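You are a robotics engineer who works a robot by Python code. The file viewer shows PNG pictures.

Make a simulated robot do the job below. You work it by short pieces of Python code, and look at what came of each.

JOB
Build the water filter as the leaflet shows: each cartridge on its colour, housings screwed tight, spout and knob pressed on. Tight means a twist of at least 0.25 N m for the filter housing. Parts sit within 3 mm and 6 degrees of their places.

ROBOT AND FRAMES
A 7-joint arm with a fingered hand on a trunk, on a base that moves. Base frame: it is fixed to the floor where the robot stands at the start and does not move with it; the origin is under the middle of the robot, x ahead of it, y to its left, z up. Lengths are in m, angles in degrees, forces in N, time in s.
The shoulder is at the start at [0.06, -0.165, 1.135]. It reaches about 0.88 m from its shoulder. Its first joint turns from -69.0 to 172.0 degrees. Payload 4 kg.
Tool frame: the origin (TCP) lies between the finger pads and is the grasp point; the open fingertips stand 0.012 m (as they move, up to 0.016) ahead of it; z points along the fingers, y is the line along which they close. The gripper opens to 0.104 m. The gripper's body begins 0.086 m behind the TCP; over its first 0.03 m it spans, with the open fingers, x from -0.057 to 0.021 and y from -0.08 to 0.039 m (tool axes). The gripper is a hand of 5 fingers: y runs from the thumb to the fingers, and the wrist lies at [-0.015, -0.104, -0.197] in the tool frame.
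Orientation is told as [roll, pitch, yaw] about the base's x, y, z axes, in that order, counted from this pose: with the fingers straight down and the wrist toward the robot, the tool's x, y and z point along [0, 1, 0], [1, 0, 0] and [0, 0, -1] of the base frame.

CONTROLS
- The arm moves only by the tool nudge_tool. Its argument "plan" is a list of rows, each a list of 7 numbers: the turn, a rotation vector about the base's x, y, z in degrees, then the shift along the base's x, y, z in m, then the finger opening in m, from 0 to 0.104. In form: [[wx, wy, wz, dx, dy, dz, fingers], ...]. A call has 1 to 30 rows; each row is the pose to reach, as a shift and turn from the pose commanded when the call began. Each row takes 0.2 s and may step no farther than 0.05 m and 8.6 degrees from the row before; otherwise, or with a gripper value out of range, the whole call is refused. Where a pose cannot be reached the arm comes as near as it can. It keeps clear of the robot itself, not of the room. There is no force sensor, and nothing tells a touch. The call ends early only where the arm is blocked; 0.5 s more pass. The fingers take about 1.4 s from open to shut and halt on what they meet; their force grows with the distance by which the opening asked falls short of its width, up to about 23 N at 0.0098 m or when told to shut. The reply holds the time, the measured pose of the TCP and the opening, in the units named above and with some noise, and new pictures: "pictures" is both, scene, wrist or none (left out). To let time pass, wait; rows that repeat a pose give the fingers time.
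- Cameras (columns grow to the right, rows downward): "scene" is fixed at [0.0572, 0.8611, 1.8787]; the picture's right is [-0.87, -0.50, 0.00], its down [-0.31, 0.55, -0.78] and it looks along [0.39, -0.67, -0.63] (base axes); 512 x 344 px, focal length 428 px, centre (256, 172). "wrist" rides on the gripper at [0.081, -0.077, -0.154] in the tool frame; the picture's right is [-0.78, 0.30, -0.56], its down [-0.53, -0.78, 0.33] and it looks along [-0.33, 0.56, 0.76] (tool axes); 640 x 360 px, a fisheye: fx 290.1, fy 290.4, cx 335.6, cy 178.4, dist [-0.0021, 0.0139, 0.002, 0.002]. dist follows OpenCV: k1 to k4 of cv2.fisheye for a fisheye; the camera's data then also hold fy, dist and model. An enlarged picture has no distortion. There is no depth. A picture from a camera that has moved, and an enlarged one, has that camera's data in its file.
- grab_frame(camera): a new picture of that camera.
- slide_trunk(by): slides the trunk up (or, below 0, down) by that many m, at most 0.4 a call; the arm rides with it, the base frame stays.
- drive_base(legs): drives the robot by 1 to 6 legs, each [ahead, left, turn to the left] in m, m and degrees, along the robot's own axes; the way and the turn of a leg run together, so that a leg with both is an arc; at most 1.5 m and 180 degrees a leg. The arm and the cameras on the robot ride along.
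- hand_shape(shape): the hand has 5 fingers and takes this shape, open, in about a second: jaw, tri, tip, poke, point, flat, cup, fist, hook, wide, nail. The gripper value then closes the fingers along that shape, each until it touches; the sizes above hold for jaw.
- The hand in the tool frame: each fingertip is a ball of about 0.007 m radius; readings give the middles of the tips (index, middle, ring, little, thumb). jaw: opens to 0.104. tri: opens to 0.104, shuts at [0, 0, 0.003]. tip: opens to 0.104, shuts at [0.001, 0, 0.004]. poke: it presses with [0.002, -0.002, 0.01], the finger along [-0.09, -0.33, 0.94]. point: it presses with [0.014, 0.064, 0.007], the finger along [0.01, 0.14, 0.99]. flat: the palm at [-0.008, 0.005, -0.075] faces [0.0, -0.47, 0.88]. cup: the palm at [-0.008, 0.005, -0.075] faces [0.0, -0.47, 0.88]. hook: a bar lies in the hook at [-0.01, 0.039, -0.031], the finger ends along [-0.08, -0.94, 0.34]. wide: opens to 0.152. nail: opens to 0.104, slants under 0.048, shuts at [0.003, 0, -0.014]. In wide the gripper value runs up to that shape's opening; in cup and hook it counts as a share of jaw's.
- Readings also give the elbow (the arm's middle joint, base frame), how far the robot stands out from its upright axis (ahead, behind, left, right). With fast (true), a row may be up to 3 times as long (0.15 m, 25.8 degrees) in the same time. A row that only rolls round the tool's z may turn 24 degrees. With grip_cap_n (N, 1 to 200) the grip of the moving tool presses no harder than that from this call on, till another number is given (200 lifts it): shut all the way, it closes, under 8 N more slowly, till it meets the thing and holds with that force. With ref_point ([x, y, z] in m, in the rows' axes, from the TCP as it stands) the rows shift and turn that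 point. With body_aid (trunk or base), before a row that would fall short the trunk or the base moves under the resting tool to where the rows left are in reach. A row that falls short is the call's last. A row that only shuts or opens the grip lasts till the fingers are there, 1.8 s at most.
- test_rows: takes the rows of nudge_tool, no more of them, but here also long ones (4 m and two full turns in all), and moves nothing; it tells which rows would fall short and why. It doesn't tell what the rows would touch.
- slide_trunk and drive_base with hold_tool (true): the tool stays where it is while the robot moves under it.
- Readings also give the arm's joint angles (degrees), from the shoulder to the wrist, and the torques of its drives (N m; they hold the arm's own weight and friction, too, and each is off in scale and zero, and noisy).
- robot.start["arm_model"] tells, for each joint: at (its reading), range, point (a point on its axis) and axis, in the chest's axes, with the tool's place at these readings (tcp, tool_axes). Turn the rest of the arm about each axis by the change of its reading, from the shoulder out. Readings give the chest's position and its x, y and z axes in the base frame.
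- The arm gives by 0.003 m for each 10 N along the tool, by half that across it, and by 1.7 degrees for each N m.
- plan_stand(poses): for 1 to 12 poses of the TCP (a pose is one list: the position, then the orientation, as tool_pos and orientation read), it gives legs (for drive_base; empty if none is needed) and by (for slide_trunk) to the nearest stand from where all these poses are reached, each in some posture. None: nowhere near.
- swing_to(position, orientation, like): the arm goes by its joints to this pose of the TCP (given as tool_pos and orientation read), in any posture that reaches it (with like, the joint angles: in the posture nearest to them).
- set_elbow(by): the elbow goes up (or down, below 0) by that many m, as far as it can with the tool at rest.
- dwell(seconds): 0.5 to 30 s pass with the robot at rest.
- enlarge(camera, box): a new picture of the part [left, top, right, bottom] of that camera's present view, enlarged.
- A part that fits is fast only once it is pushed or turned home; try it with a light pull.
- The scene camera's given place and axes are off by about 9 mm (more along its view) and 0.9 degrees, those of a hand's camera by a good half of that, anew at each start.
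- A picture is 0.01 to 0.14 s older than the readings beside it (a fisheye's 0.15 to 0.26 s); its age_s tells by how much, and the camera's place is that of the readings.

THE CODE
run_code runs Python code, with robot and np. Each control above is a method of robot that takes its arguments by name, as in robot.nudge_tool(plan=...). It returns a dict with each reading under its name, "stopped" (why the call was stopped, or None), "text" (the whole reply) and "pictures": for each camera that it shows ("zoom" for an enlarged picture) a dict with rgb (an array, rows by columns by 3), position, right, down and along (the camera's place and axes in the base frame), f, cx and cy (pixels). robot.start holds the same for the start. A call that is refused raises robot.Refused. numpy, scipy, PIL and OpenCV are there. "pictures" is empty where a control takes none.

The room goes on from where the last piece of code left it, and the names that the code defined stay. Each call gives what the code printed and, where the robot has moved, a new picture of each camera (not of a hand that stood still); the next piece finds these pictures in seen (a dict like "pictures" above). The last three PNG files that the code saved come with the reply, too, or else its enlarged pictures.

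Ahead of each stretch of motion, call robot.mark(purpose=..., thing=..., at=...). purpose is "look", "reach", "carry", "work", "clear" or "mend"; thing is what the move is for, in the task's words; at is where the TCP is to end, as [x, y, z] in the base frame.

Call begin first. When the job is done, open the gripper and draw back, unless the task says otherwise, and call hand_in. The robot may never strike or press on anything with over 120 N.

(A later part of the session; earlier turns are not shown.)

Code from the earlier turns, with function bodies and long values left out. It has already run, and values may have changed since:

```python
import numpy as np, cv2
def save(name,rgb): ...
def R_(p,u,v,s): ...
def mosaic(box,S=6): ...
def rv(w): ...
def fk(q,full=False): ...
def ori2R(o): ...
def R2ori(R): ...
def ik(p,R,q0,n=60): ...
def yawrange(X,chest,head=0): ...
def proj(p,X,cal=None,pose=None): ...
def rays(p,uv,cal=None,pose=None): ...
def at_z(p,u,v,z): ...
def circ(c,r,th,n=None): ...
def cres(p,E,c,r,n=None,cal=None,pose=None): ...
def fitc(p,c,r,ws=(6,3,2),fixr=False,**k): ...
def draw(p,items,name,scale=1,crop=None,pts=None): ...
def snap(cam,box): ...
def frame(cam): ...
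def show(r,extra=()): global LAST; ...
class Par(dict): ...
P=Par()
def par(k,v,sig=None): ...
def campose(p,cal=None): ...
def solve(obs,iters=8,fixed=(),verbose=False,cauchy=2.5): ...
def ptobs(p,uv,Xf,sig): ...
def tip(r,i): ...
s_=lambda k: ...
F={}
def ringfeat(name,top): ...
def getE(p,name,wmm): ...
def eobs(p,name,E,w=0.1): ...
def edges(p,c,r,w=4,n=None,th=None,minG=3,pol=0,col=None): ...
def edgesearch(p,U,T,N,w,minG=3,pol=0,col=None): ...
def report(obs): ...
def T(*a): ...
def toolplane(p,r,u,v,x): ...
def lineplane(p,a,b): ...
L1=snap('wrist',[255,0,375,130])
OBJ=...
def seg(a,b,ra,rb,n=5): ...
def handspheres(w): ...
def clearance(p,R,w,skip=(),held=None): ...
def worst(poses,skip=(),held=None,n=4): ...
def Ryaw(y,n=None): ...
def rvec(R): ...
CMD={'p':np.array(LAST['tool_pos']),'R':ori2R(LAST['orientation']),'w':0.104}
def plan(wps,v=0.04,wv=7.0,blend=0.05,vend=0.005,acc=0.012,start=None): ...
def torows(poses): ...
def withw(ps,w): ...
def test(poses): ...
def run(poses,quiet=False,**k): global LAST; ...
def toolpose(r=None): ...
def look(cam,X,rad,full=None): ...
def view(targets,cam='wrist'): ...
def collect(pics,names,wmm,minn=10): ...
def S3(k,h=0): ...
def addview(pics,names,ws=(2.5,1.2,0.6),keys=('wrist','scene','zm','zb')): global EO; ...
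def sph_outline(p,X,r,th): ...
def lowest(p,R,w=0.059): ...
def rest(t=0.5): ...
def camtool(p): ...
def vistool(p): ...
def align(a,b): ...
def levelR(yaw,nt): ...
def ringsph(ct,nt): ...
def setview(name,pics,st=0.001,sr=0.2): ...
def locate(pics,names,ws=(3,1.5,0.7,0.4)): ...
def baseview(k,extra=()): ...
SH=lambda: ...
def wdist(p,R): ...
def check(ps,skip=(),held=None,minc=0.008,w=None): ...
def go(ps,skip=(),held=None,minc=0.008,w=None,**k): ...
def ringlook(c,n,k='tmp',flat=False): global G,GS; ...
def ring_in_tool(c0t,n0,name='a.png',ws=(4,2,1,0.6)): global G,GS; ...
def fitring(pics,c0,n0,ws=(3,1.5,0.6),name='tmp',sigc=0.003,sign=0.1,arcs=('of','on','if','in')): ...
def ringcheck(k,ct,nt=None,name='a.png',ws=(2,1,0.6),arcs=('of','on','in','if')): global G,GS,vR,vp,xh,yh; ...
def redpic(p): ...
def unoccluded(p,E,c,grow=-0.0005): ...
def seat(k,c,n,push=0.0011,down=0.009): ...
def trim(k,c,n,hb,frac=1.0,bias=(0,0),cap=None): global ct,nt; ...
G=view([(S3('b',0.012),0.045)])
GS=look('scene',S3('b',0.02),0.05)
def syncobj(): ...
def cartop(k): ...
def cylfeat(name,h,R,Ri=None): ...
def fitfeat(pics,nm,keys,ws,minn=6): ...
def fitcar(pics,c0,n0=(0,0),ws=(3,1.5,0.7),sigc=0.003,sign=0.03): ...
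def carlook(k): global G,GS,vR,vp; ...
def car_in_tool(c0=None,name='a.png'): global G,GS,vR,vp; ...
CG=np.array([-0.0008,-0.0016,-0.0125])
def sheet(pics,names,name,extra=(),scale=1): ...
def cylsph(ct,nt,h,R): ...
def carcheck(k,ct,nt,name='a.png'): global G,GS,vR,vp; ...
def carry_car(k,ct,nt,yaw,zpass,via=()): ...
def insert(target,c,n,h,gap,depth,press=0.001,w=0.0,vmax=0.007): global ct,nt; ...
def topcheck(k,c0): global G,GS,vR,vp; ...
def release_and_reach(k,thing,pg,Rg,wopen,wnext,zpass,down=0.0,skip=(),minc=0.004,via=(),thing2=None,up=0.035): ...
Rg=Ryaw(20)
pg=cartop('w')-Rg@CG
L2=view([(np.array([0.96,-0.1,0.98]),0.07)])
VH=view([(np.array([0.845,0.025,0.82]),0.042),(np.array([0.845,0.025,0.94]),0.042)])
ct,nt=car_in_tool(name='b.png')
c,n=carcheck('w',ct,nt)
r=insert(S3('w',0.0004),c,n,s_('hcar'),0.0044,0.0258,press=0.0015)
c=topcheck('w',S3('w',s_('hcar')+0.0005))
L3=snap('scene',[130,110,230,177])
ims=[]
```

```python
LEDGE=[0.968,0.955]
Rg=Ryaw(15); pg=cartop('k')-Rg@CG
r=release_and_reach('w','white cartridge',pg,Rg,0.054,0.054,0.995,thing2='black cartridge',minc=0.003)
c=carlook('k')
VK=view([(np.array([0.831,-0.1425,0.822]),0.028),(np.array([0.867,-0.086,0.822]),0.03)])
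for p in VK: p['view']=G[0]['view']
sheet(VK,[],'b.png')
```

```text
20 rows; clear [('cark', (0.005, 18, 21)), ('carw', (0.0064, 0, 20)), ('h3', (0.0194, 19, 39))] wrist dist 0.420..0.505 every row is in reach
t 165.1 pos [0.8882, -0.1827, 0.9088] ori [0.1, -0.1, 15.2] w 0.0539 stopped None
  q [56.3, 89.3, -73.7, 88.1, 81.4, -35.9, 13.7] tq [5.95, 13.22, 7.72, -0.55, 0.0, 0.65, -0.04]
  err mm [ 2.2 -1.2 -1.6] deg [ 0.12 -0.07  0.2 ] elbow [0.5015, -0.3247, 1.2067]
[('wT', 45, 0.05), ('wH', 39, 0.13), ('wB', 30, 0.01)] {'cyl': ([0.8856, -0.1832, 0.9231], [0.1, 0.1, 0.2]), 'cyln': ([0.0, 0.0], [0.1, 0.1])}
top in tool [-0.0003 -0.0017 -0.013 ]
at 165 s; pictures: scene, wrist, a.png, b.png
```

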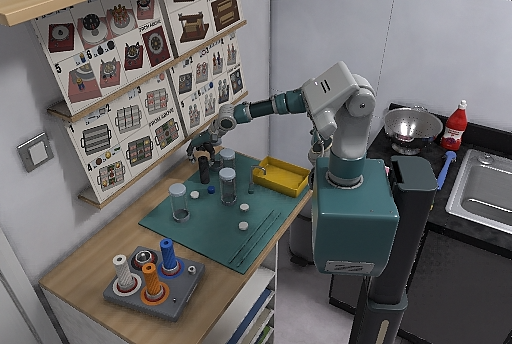

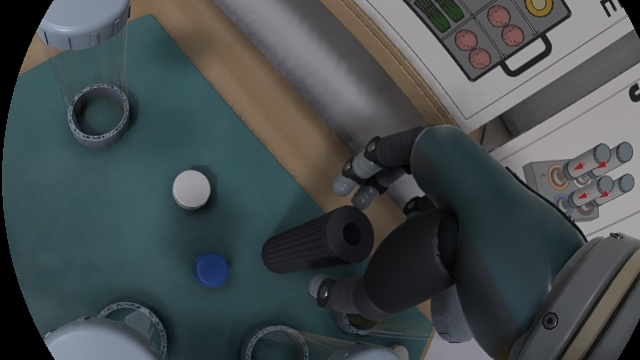

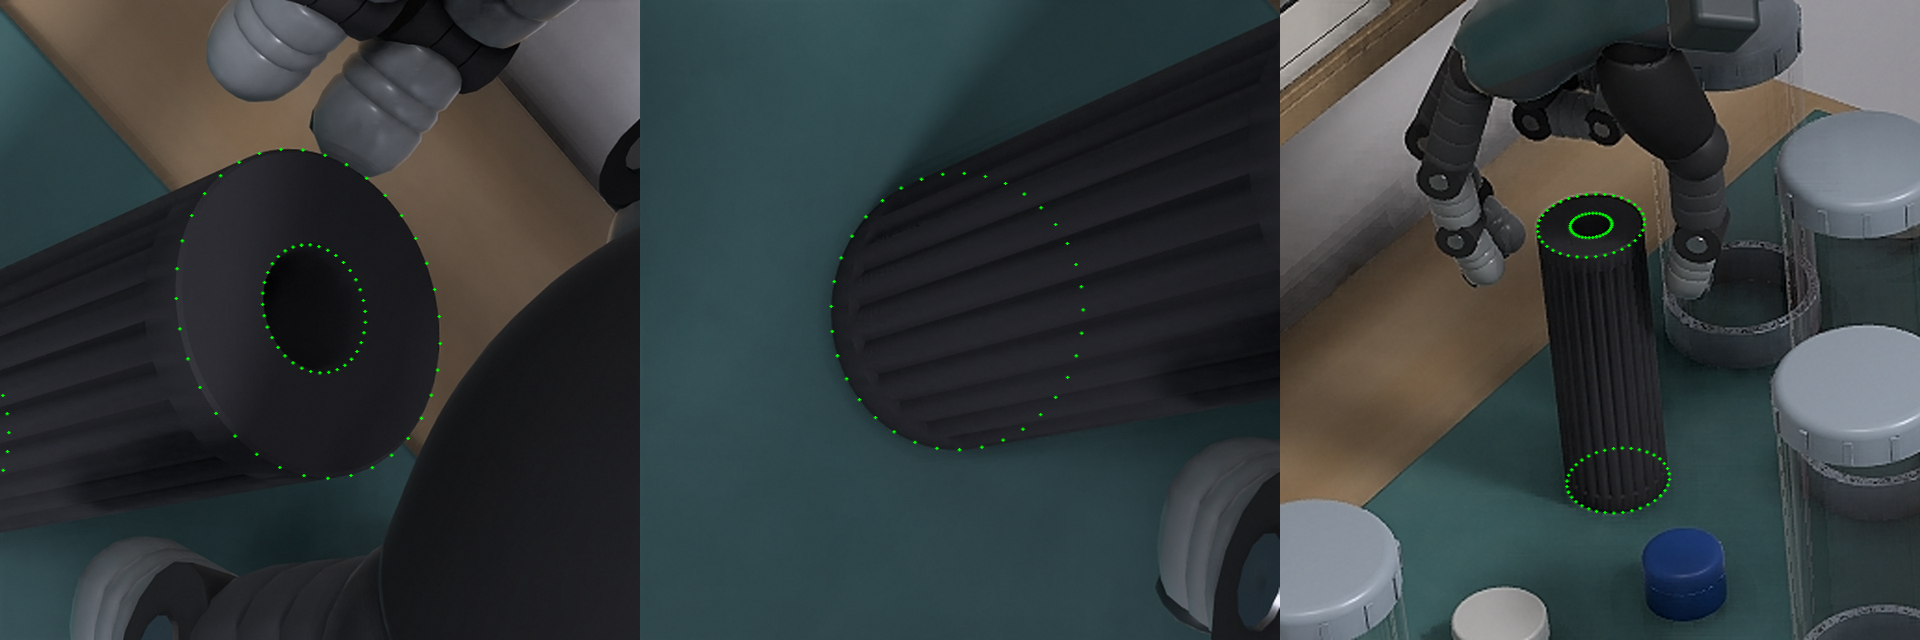

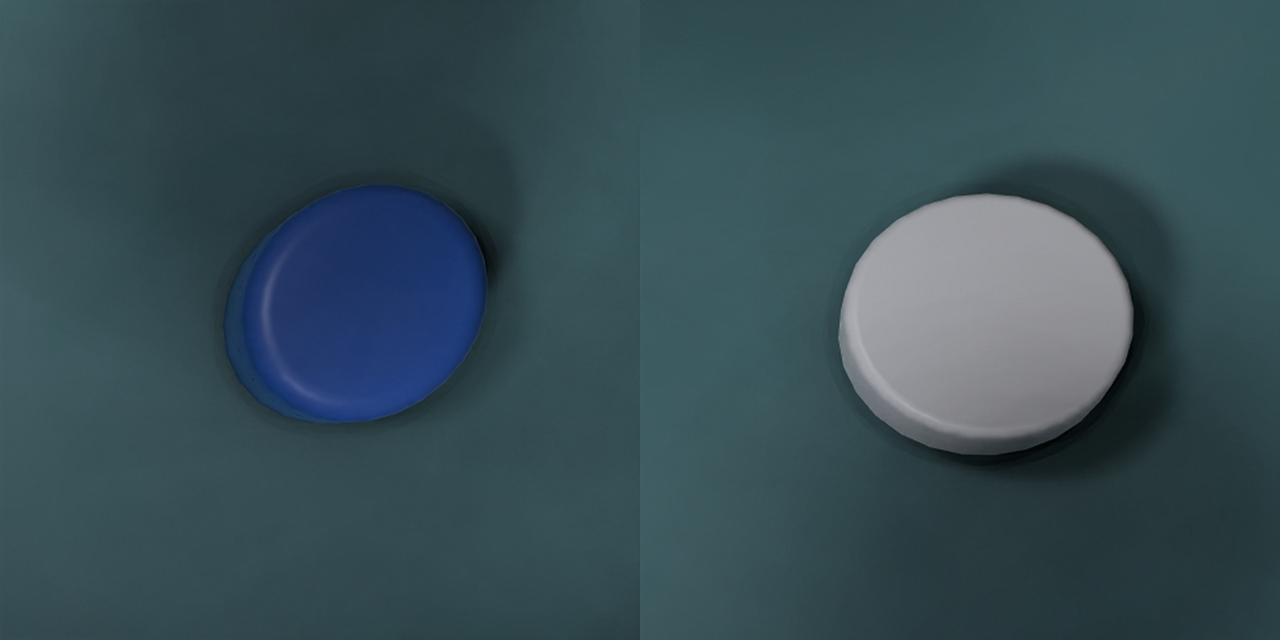

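```python
SK=look('scene',np.array([0.85,-0.115,0.82]),0.04)
r=run([(CMD['p'],CMD['R'],0.0)],grip_cap_n=10); print(r['fingertips'])
ct,nt=car_in_tool(name='b.png')
r=carry_car('k',ct,nt,45,0.995,via=[(np.array([0.815,-0.08,0.995]),Ryaw(22)),(np.array([0.755,0.02,0.995]),Ryaw(30)),(np.array([0.80,0.17,0.995]),Ryaw(42))])
c,n=carcheck('k',ct,nt)
```

```text
t 166.6 pos [0.8881, -0.183, 0.9087] ori [0.1, -0.1, 15.2] w 0.0292 stopped None
  q [56.3, 89.3, -73.7, 88.1, 81.4, -35.9, 13.7] tq [6.0, 13.39, 8.17, -0.05, -0.1, 0.63, -0.01]
  err mm [ 2.1 -1.5 -1.7] deg [ 0.12 -0.07  0.2 ] elbow [0.5015, -0.3247, 1.2067]
[[0.0086, 0.0197, 0.0039], [-0.0092, 0.0183, 0.0028], [-0.0252, -0.0066, -0.0574], [-0.0367, -0.008, -0.063], [-0.0004, -0.0243, 0.0024]]
[('wT', 34, 0.05), ('wH', 30, 0.1), ('wB', 30, 0.01)] {'cyl': ([0.8851, -0.1837, 0.9229], [0.3, 0.1, 0.4]), 'cyln': ([0.0118, -0.0005], [1.6, 1.0])}
top in tool [-0.0003 -0.0022 -0.0129] axis [-0.0018  0.0124 -0.9999]
21 rows; clear [('h3', (0.0223, 0, 39)), ('h2', (0.0291, 0, 22)), ('ledge', (0.0314, 1, 14))] wrist dist 0.343..0.502 every row is in reach
t 171.0 pos [0.8101, 0.2565, 0.9693] ori [0.2, -0.7, 44.8] w 0.0279 stopped None
  q [72.3, 46.1, -74.0, 100.7, 57.1, -63.5, 36.5] tq [12.57, 2.86, 8.2, 2.22, -0.56, 0.61, -0.04]
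  err mm [ 1.5 -0.6 -0.6] deg [ 0.21  0.22 -0.2 ] elbow [0.6495, -0.1338, 1.1445]
{'v70': (16, 0.04)}
v70 [ 0.0006 -0.0001  0.0004  0.0009 -0.0006  0.0007] [0.0005 0.0004 0.0002 0.0014 0.0017 0.0004]
[('wT', 30, 0.05), ('wH', 40, 0.12), ('wB', 29, 0.02), ('sT', 41, np.float64(0.4)), ('sB', 26, np.float64(0.18)), ('sH', 59, np.float64(0.12))] {'cyl': ([0.8096, 0.2558, 0.9839], [0.1, 0.1, 0.2]), 'cyln': ([-0.0081, 0.0073], [1.0, 0.9])}
foot offset mm [2.3846 0.2608] top offset [1.4883 1.0689] foot above base 0.030948294048040115 in tool [ 0.0001 -0.0006 -0.0132] true-cmd [ 1.6566 -0.8414  0.8405]
at 171 s; pictures: scene, wrist, b.png, a.png
```

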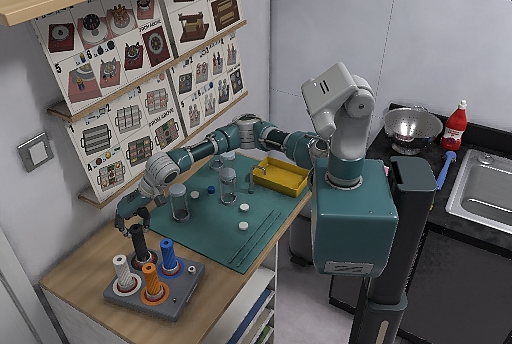

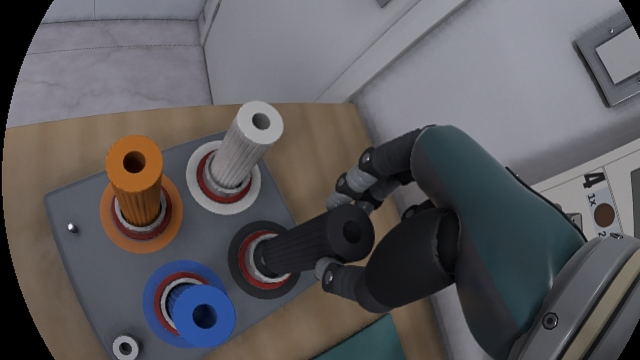

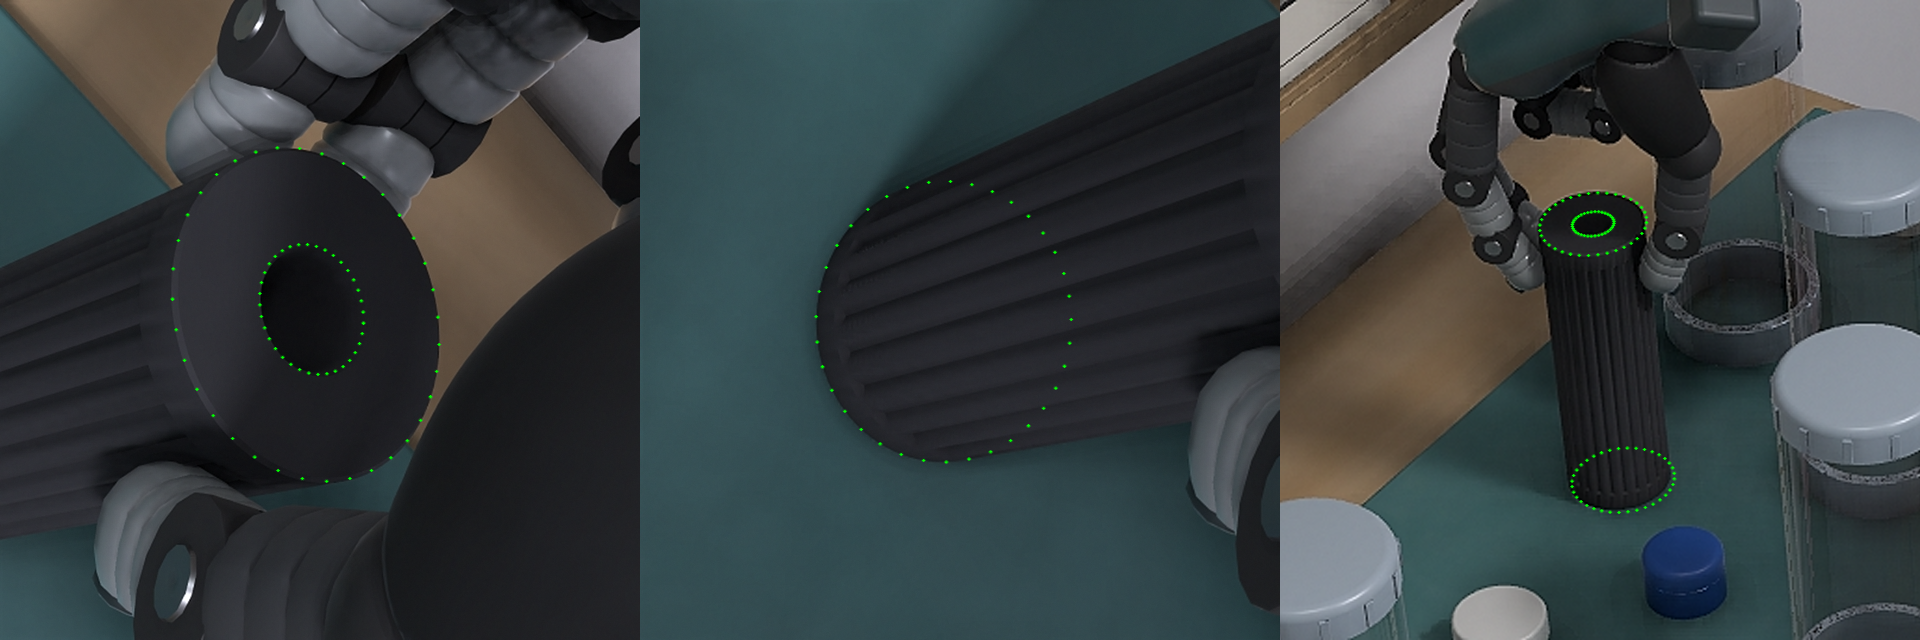

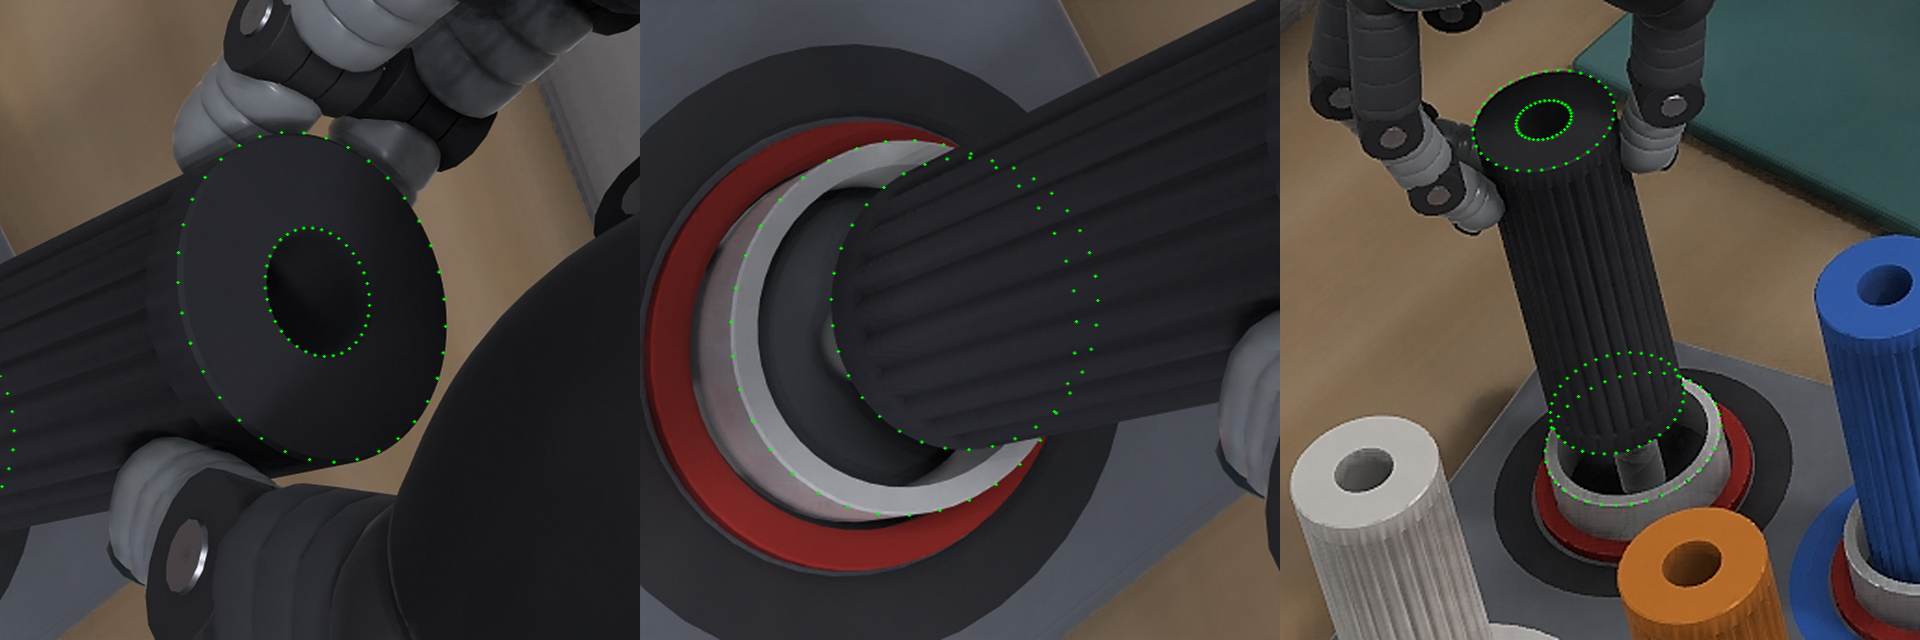

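```python
import inspect
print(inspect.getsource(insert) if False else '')
robot.mark(purpose="carry", thing="black cartridge", at=[0.808,0.255,0.938])
r=insert(S3('k',0.0004),c,n,s_('hcar'),0.0051,0.0258,press=0.0015)
c=topcheck('k',S3('k',s_('hcar')+0.0005))
print(c)
```

```text
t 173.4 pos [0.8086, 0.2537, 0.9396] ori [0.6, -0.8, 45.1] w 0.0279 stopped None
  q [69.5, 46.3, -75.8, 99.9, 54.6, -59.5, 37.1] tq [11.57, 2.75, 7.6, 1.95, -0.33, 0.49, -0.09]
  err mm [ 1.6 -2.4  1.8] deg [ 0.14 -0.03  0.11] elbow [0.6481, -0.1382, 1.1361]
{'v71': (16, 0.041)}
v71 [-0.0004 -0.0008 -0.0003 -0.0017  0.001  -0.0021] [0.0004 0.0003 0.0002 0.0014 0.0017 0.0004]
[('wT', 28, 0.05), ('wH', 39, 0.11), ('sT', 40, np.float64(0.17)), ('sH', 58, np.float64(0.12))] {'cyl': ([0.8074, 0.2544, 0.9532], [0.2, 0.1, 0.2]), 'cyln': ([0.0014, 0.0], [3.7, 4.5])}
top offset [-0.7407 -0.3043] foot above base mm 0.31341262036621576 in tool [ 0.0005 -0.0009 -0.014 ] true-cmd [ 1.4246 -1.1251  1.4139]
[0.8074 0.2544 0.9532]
at 173 s; pictures: scene, wrist, 634_zoom.png, 635_zoom.png, 637_zoom.png
```

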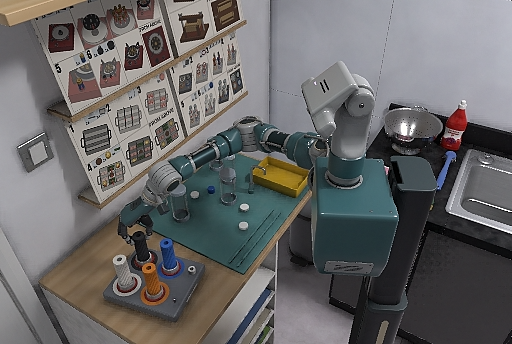

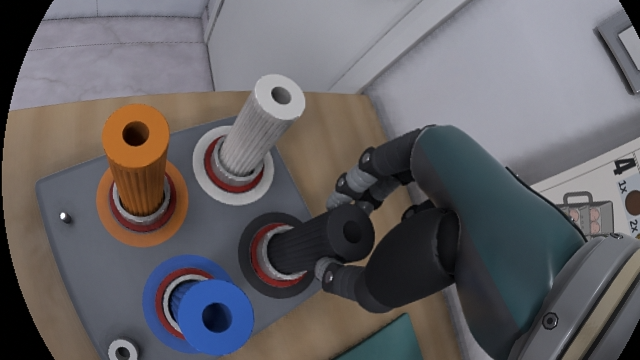

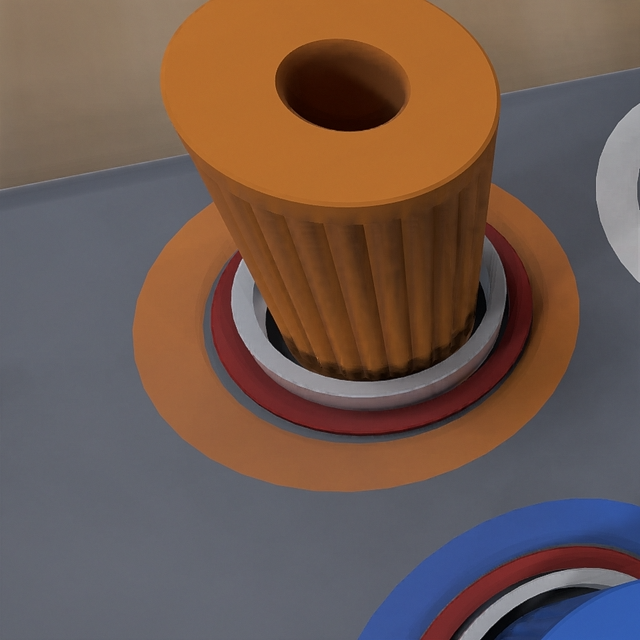

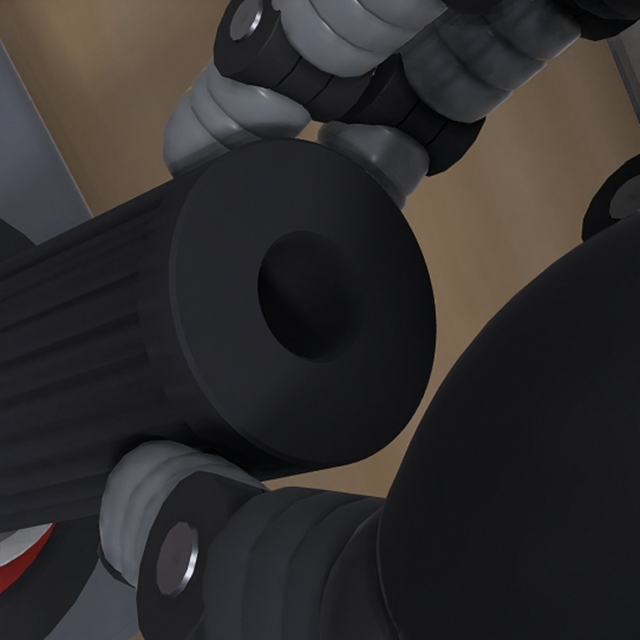

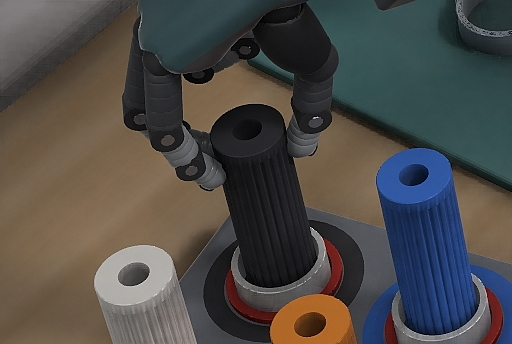

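```python
OBJ['cark']=[*P['Sk'],0.018,s_('zb')+s_('hcar')+0.0005]
import inspect,types
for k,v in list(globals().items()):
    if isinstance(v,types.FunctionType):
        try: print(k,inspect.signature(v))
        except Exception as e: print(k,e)
print(OBJ); print(P); print(CMD)
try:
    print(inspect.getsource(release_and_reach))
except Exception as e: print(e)
```

```text
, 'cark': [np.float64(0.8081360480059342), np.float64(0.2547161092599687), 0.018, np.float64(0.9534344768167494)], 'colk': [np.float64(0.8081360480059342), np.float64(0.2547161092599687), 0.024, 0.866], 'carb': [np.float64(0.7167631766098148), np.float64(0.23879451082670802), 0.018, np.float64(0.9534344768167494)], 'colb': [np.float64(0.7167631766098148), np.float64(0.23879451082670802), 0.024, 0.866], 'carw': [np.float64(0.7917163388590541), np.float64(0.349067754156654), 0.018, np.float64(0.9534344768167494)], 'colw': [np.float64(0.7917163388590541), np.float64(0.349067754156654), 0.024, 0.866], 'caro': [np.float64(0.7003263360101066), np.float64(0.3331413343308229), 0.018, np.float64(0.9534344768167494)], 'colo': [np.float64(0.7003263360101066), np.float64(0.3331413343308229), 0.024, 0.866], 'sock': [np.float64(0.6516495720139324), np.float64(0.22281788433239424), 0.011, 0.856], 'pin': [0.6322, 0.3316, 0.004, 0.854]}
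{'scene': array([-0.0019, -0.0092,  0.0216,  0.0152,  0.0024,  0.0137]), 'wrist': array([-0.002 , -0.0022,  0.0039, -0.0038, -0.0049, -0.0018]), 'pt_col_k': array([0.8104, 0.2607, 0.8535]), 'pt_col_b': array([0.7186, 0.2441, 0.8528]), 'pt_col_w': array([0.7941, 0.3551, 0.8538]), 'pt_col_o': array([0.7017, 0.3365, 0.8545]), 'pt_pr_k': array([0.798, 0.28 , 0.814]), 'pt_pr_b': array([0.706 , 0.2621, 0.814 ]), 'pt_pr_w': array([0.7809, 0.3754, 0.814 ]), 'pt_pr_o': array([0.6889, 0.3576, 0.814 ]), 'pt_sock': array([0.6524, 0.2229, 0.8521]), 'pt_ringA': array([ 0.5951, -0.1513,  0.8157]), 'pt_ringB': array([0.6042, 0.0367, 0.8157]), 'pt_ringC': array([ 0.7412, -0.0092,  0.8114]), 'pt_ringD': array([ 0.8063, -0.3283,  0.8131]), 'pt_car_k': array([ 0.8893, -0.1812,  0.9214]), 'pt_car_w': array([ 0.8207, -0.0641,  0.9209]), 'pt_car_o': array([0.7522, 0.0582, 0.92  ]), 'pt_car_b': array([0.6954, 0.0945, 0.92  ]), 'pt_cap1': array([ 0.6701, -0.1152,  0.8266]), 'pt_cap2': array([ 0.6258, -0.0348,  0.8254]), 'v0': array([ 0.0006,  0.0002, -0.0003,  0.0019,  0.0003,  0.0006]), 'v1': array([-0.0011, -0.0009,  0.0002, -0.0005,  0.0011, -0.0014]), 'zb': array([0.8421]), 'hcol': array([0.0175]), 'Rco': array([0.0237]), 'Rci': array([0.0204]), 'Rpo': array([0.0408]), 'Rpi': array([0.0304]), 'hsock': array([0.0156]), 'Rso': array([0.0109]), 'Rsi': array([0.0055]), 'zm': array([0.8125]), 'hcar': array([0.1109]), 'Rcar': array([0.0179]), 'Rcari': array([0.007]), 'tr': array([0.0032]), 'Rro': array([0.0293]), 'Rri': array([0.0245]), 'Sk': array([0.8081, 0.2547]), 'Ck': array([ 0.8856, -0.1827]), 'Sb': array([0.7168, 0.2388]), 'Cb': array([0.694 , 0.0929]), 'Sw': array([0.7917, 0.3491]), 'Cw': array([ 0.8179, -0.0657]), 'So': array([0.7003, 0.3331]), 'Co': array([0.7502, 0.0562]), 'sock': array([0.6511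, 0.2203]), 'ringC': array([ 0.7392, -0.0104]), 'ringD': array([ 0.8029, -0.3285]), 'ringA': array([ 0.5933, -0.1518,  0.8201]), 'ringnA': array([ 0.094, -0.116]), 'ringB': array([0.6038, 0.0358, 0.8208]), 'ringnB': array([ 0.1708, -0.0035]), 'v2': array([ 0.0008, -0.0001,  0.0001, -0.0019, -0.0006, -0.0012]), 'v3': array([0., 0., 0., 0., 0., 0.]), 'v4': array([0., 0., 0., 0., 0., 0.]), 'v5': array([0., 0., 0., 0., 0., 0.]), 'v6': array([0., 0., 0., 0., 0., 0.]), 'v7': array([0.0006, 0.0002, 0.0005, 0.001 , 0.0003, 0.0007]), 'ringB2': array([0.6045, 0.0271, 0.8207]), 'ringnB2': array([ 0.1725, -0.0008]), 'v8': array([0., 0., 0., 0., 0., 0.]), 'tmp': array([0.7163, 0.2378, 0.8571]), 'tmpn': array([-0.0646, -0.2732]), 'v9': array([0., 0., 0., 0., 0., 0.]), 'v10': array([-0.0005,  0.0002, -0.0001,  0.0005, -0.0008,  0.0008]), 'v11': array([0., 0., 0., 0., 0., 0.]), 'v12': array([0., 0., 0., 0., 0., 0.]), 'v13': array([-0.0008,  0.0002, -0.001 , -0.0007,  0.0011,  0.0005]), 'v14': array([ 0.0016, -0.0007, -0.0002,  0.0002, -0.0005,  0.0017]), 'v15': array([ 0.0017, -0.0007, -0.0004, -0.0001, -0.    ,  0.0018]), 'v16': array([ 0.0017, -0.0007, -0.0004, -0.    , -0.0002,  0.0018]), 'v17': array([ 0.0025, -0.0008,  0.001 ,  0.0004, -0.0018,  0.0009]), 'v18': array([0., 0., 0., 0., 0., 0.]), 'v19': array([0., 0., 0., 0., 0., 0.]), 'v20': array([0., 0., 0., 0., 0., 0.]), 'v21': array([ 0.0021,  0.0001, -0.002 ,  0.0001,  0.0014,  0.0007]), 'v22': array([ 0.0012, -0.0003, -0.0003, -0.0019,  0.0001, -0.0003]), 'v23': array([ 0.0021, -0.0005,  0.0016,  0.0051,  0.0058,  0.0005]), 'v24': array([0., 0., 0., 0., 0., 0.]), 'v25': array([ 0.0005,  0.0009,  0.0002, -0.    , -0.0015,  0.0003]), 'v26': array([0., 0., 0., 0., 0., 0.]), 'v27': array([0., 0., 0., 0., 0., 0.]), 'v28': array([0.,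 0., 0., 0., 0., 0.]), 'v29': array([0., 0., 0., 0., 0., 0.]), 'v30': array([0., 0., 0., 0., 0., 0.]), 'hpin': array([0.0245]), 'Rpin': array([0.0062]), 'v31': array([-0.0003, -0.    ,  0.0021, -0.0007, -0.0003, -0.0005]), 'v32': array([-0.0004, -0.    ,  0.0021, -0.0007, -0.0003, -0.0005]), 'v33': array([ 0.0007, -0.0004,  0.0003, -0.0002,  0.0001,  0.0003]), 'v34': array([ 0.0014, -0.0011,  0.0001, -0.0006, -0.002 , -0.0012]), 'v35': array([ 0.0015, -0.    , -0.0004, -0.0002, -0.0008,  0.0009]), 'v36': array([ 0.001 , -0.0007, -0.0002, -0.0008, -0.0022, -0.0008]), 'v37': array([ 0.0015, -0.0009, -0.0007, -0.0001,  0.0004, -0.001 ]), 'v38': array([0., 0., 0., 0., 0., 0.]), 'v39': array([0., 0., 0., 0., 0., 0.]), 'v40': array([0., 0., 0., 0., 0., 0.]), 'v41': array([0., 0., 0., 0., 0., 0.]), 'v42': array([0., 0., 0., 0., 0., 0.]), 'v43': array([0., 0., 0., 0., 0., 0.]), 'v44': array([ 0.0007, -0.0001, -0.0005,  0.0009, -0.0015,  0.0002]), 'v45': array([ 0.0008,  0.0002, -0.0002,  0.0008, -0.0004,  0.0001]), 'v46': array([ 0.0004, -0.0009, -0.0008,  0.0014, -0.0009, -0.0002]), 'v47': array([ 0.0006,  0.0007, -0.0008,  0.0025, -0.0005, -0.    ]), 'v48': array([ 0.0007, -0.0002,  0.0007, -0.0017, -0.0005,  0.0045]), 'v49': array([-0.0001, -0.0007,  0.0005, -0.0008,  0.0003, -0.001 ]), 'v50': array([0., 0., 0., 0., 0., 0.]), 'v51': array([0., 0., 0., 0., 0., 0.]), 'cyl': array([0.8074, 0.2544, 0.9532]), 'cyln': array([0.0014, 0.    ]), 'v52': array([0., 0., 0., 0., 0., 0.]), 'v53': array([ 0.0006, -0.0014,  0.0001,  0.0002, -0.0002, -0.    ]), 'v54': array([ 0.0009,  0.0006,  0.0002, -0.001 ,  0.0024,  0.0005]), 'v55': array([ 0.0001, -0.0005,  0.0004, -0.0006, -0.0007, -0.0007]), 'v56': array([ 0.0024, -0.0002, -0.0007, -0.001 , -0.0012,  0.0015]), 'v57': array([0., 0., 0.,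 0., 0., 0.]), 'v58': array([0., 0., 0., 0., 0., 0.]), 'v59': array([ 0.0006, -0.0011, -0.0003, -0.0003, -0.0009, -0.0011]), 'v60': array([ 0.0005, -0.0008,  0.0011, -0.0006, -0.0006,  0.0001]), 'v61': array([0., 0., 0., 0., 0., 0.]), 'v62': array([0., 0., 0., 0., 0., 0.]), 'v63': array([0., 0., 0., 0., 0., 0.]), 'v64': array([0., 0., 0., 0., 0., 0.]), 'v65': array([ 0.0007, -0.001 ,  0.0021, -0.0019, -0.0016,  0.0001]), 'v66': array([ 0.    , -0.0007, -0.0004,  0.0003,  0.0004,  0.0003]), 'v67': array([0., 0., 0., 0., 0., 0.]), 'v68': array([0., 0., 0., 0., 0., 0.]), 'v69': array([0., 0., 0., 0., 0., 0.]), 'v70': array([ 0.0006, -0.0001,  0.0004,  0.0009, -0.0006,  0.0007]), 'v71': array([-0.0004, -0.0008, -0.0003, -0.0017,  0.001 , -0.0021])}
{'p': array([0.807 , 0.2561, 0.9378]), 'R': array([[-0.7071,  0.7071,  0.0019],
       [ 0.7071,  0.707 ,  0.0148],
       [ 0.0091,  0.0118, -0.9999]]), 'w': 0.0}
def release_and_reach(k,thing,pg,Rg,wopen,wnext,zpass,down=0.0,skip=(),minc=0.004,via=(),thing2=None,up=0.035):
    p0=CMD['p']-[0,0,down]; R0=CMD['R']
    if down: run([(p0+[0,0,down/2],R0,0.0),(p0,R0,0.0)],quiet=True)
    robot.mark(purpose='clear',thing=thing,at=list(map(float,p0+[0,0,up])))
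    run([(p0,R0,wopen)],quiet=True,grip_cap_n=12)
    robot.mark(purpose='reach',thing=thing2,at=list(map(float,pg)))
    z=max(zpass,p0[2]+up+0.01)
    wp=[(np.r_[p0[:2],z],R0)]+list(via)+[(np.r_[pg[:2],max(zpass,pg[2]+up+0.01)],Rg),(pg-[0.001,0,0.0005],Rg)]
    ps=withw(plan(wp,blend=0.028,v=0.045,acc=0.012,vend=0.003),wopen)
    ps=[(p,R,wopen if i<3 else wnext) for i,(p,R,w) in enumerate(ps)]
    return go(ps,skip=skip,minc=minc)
at 173 s; pictures: none, as the robot has not moved
```

```python
full=frame('scene')
SC={k:look('scene',[*OBJ[k][:2],0.823],0.03,full) for k in ['cap1','cap2','cap3','knob']}
ims=[cv2.resize(SC[k]['rgb'],None,fx=1.8,fy=1.8,interpolation=cv2.INTER_CUBIC) for k in SC]
save('a.png',np.vstack([np.hstack(ims[:2]),np.hstack(ims[2:])]))
print(type(VK),len(VK))
save('b.png',np.hstack([p['rgb'][:640,:640] for p in VK][:3]))
```

```text
<class 'list'> 2
at 173 s; pictures: a.png, b.png
```

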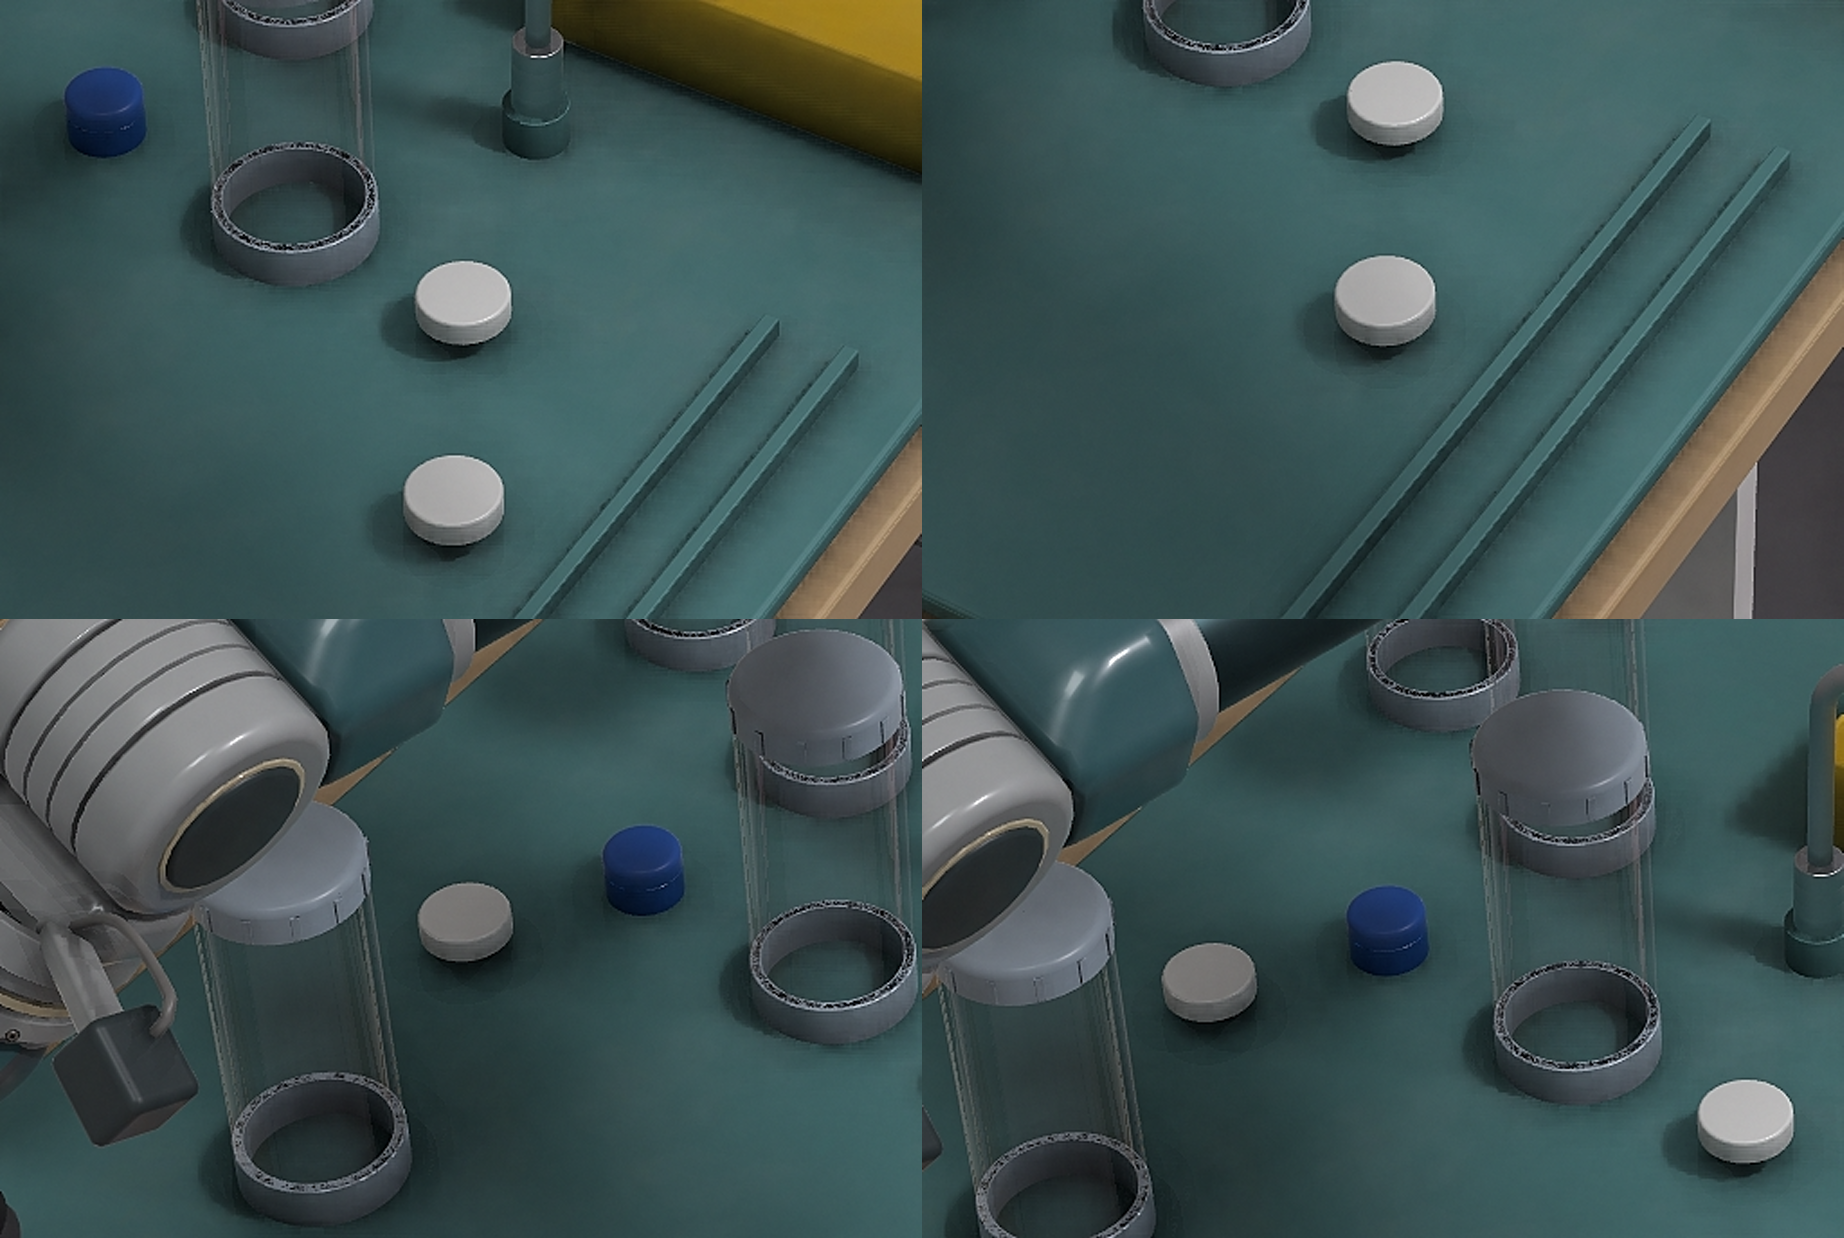

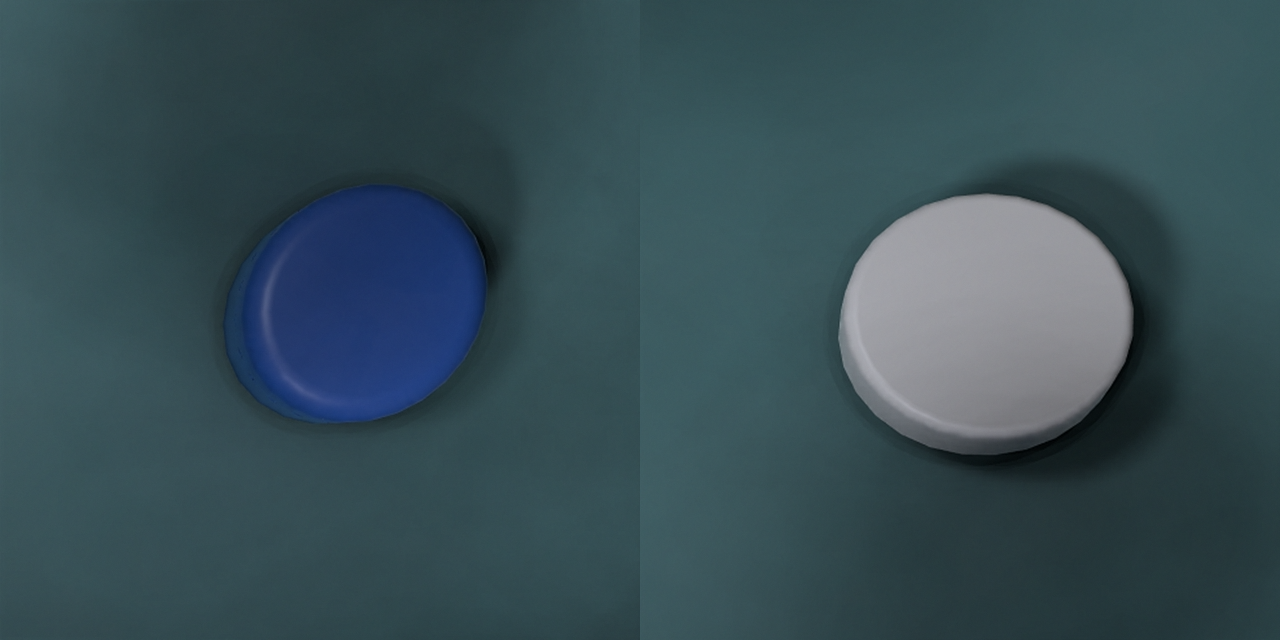

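```python
par('Rcap',0.016,0.003); par('tcap',0.008,0.003)
def capfeat(name):
    def ax(): n=P[name+'n']; return rv([-n[1],n[0],0])[:,2]
    F[name+'F']=(lambda:(P[name]-ax()*0.0005,s_('Rcap')-0.0003,P[name+'n']),dict(side='far',half=88,pol=-1,minG=2))
    F[name+'B']=(lambda:(P[name]-ax()*(s_('tcap')-0.0005),s_('Rcap')-0.0003,P[name+'n']),dict(side='near',half=88,pol=-1,minG=2))
    return [name+'F',name+'B']
nm=[]
for k in ['cap1','cap2','cap3']:
    par(k,[OBJ[k][0],OBJ[k][1],0.8305],[0.004,0.004,0.004]); par(k+'n',[0,0],1e-4); nm+=capfeat(k)
sheet([VK[1],SC['cap3'],SC['cap1']],nm,'a.png')
```

```text
at 173 s; pictures: a.png
```

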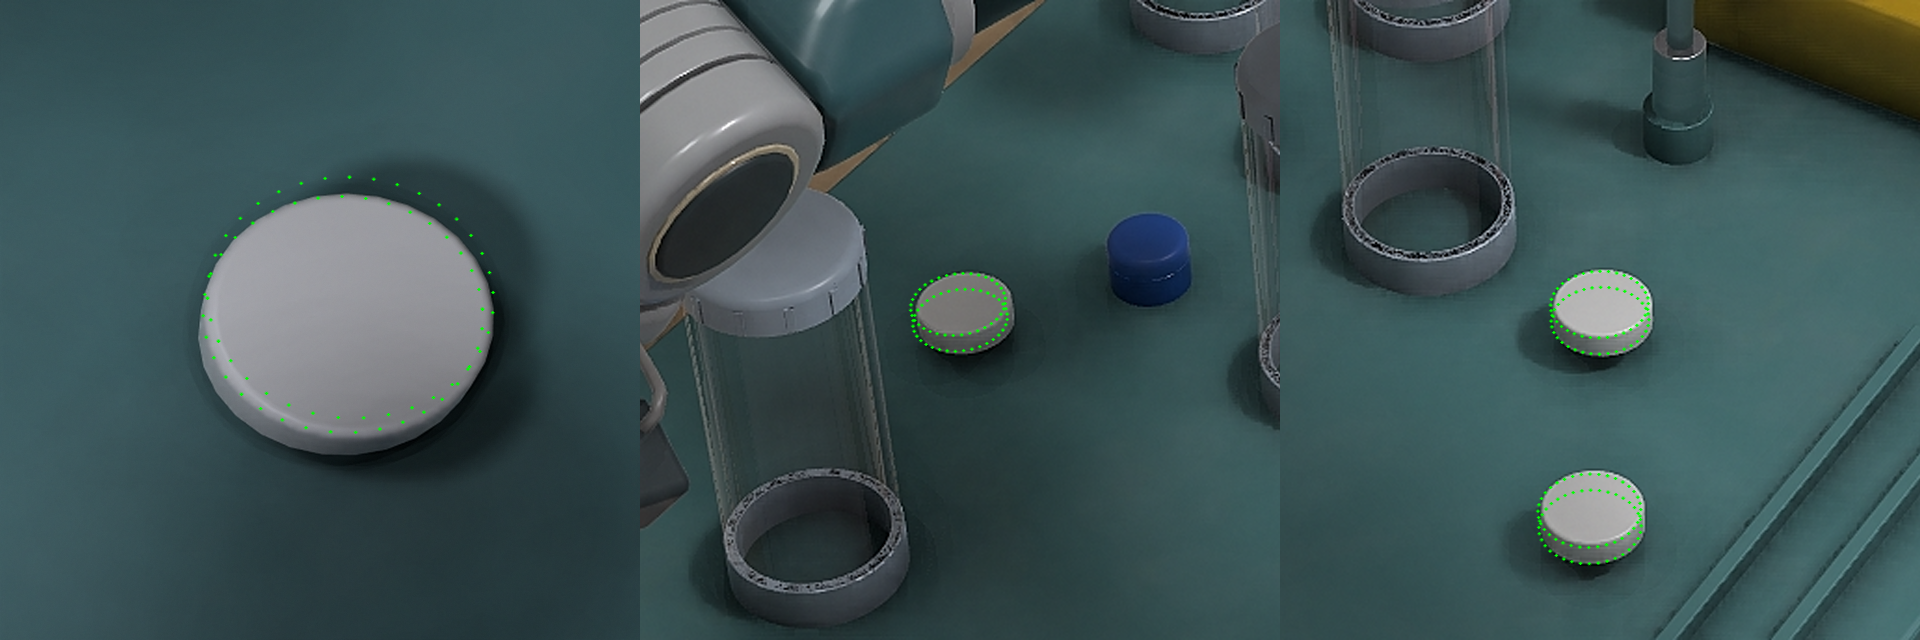

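```python
fitfeat([VK[1],SC['cap3']],['cap3F','cap3B'],('cap3','Rcap','tcap'),(3.5,2,1,0.6))
zc=P['cap3'][2]
for k in ['cap1','cap2']:
    par(k,[*P[k][:2],zc],[0.004,0.004,1e-4]); fitfeat([SC['cap1'],SC['cap2']],[k+'F',k+'B'],(k,),(2.5,1.5,1))
sheet([VK[1],SC['cap3'],SC['cap1']],nm,'a.png')
print(zc-s_('zm'))
```

```text
[('w3F', 30, 0.03), ('w3B', 30, 0.03), ('s3F', 30, np.float64(0.24)), ('s3B', 30, np.float64(0.21))] {'cap3': ([0.8654, -0.0876, 0.8297], [0.1, 0.1, 0.3]), 'Rcap': ([0.0162], [0.1]), 'tcap': ([0.0087], [0.4])}
[('s1F', 30, np.float64(0.16)), ('s1B', 30, np.float64(0.06)), ('s1F', 30, np.float64(0.11)), ('s1B', 30, np.float64(0.08))] {'cap1': ([0.6679, -0.1161, 0.8298], [0.2, 0.2, 0.1])}
[('s2F', 30, np.float64(0.14)), ('s2B', 30, np.float64(0.05)), ('s2F', 30, np.float64(0.1)), ('s2B', 30, np.float64(0.05))] {'cap2': ([0.6239, -0.0357, 0.8298], [0.1, 0.2, 0.1])}
0.017205262668069987
at 173 s; pictures: a.png
```

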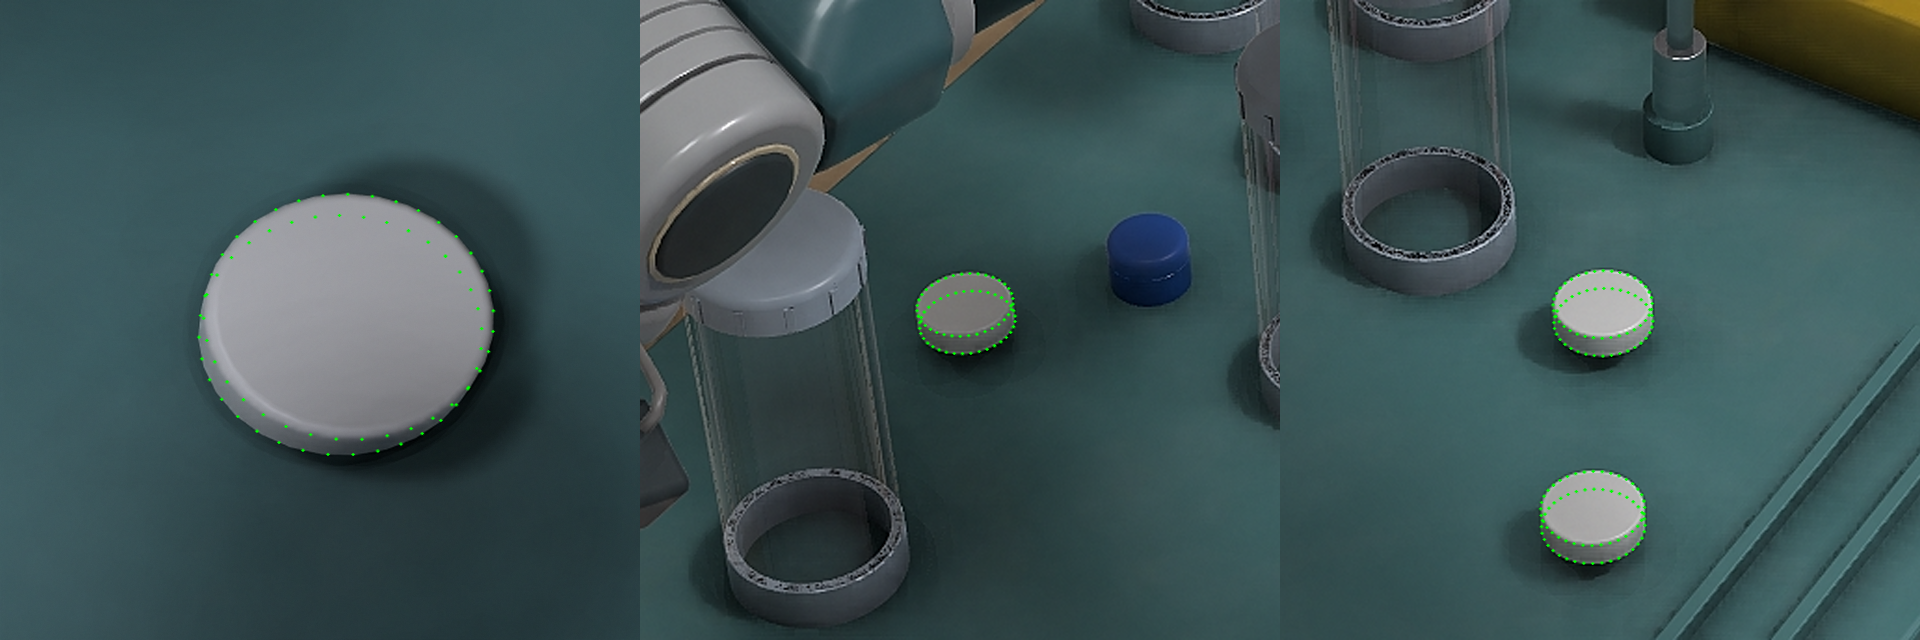

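```python
for k in ['cap1','cap2','cap3']: OBJ[k]=[*P[k][:2],0.0165,0.830]
CAPG=np.array([0,-0.001,0.0005])   # top centre of the cap in the tool frame at the grip
def letgo_reach(thing,wopen,wps,wnext,thing2,skip=(),minc=0.004,up=0.035,blend=0.035,dry=False,v=0.045):
    p0=CMD['p'].copy(); R0=CMD['R']; pg=wps[-1][0]
    ps=withw(plan(wps,blend=blend,v=v,acc=0.012,vend=0.003),wopen)
    ps=[(p,R,wopen if i<3 else wnext) for i,(p,R,w) in enumerate(ps)]
    check(ps,skip=skip,minc=minc)
    if dry: return
    robot.mark(purpose='clear',thing=thing,at=list(map(float,p0+[0,0,up])))
    run([(p0,R0,wopen)],quiet=True,grip_cap_n=12)
    robot.mark(purpose='reach',thing=thing2,at=list(map(float,pg)))
    return run(ps)
Rg=Ryaw(45); pg=P['cap2']-Rg@CAPG-[0.001,0,0.0005]
p0=CMD['p']
wps=[(np.r_[p0[:2],0.995],CMD['R']),(np.array([0.73,0.12,0.985]),Rg),(pg+[0,0,0.06],Rg),(pg,Rg)]
letgo_reach('black cartridge',0.056,wps,0.054,'white cap',dry=True)
```

```text
15 rows; clear [('cark', (0.0077, 0, 21)), ('cap2', (0.0087, 13, 20)), ('carb', (0.0394, 0, 20))] wrist dist 0.273..0.453 every row is in reach
at 173 s; pictures: scene, wrist
```

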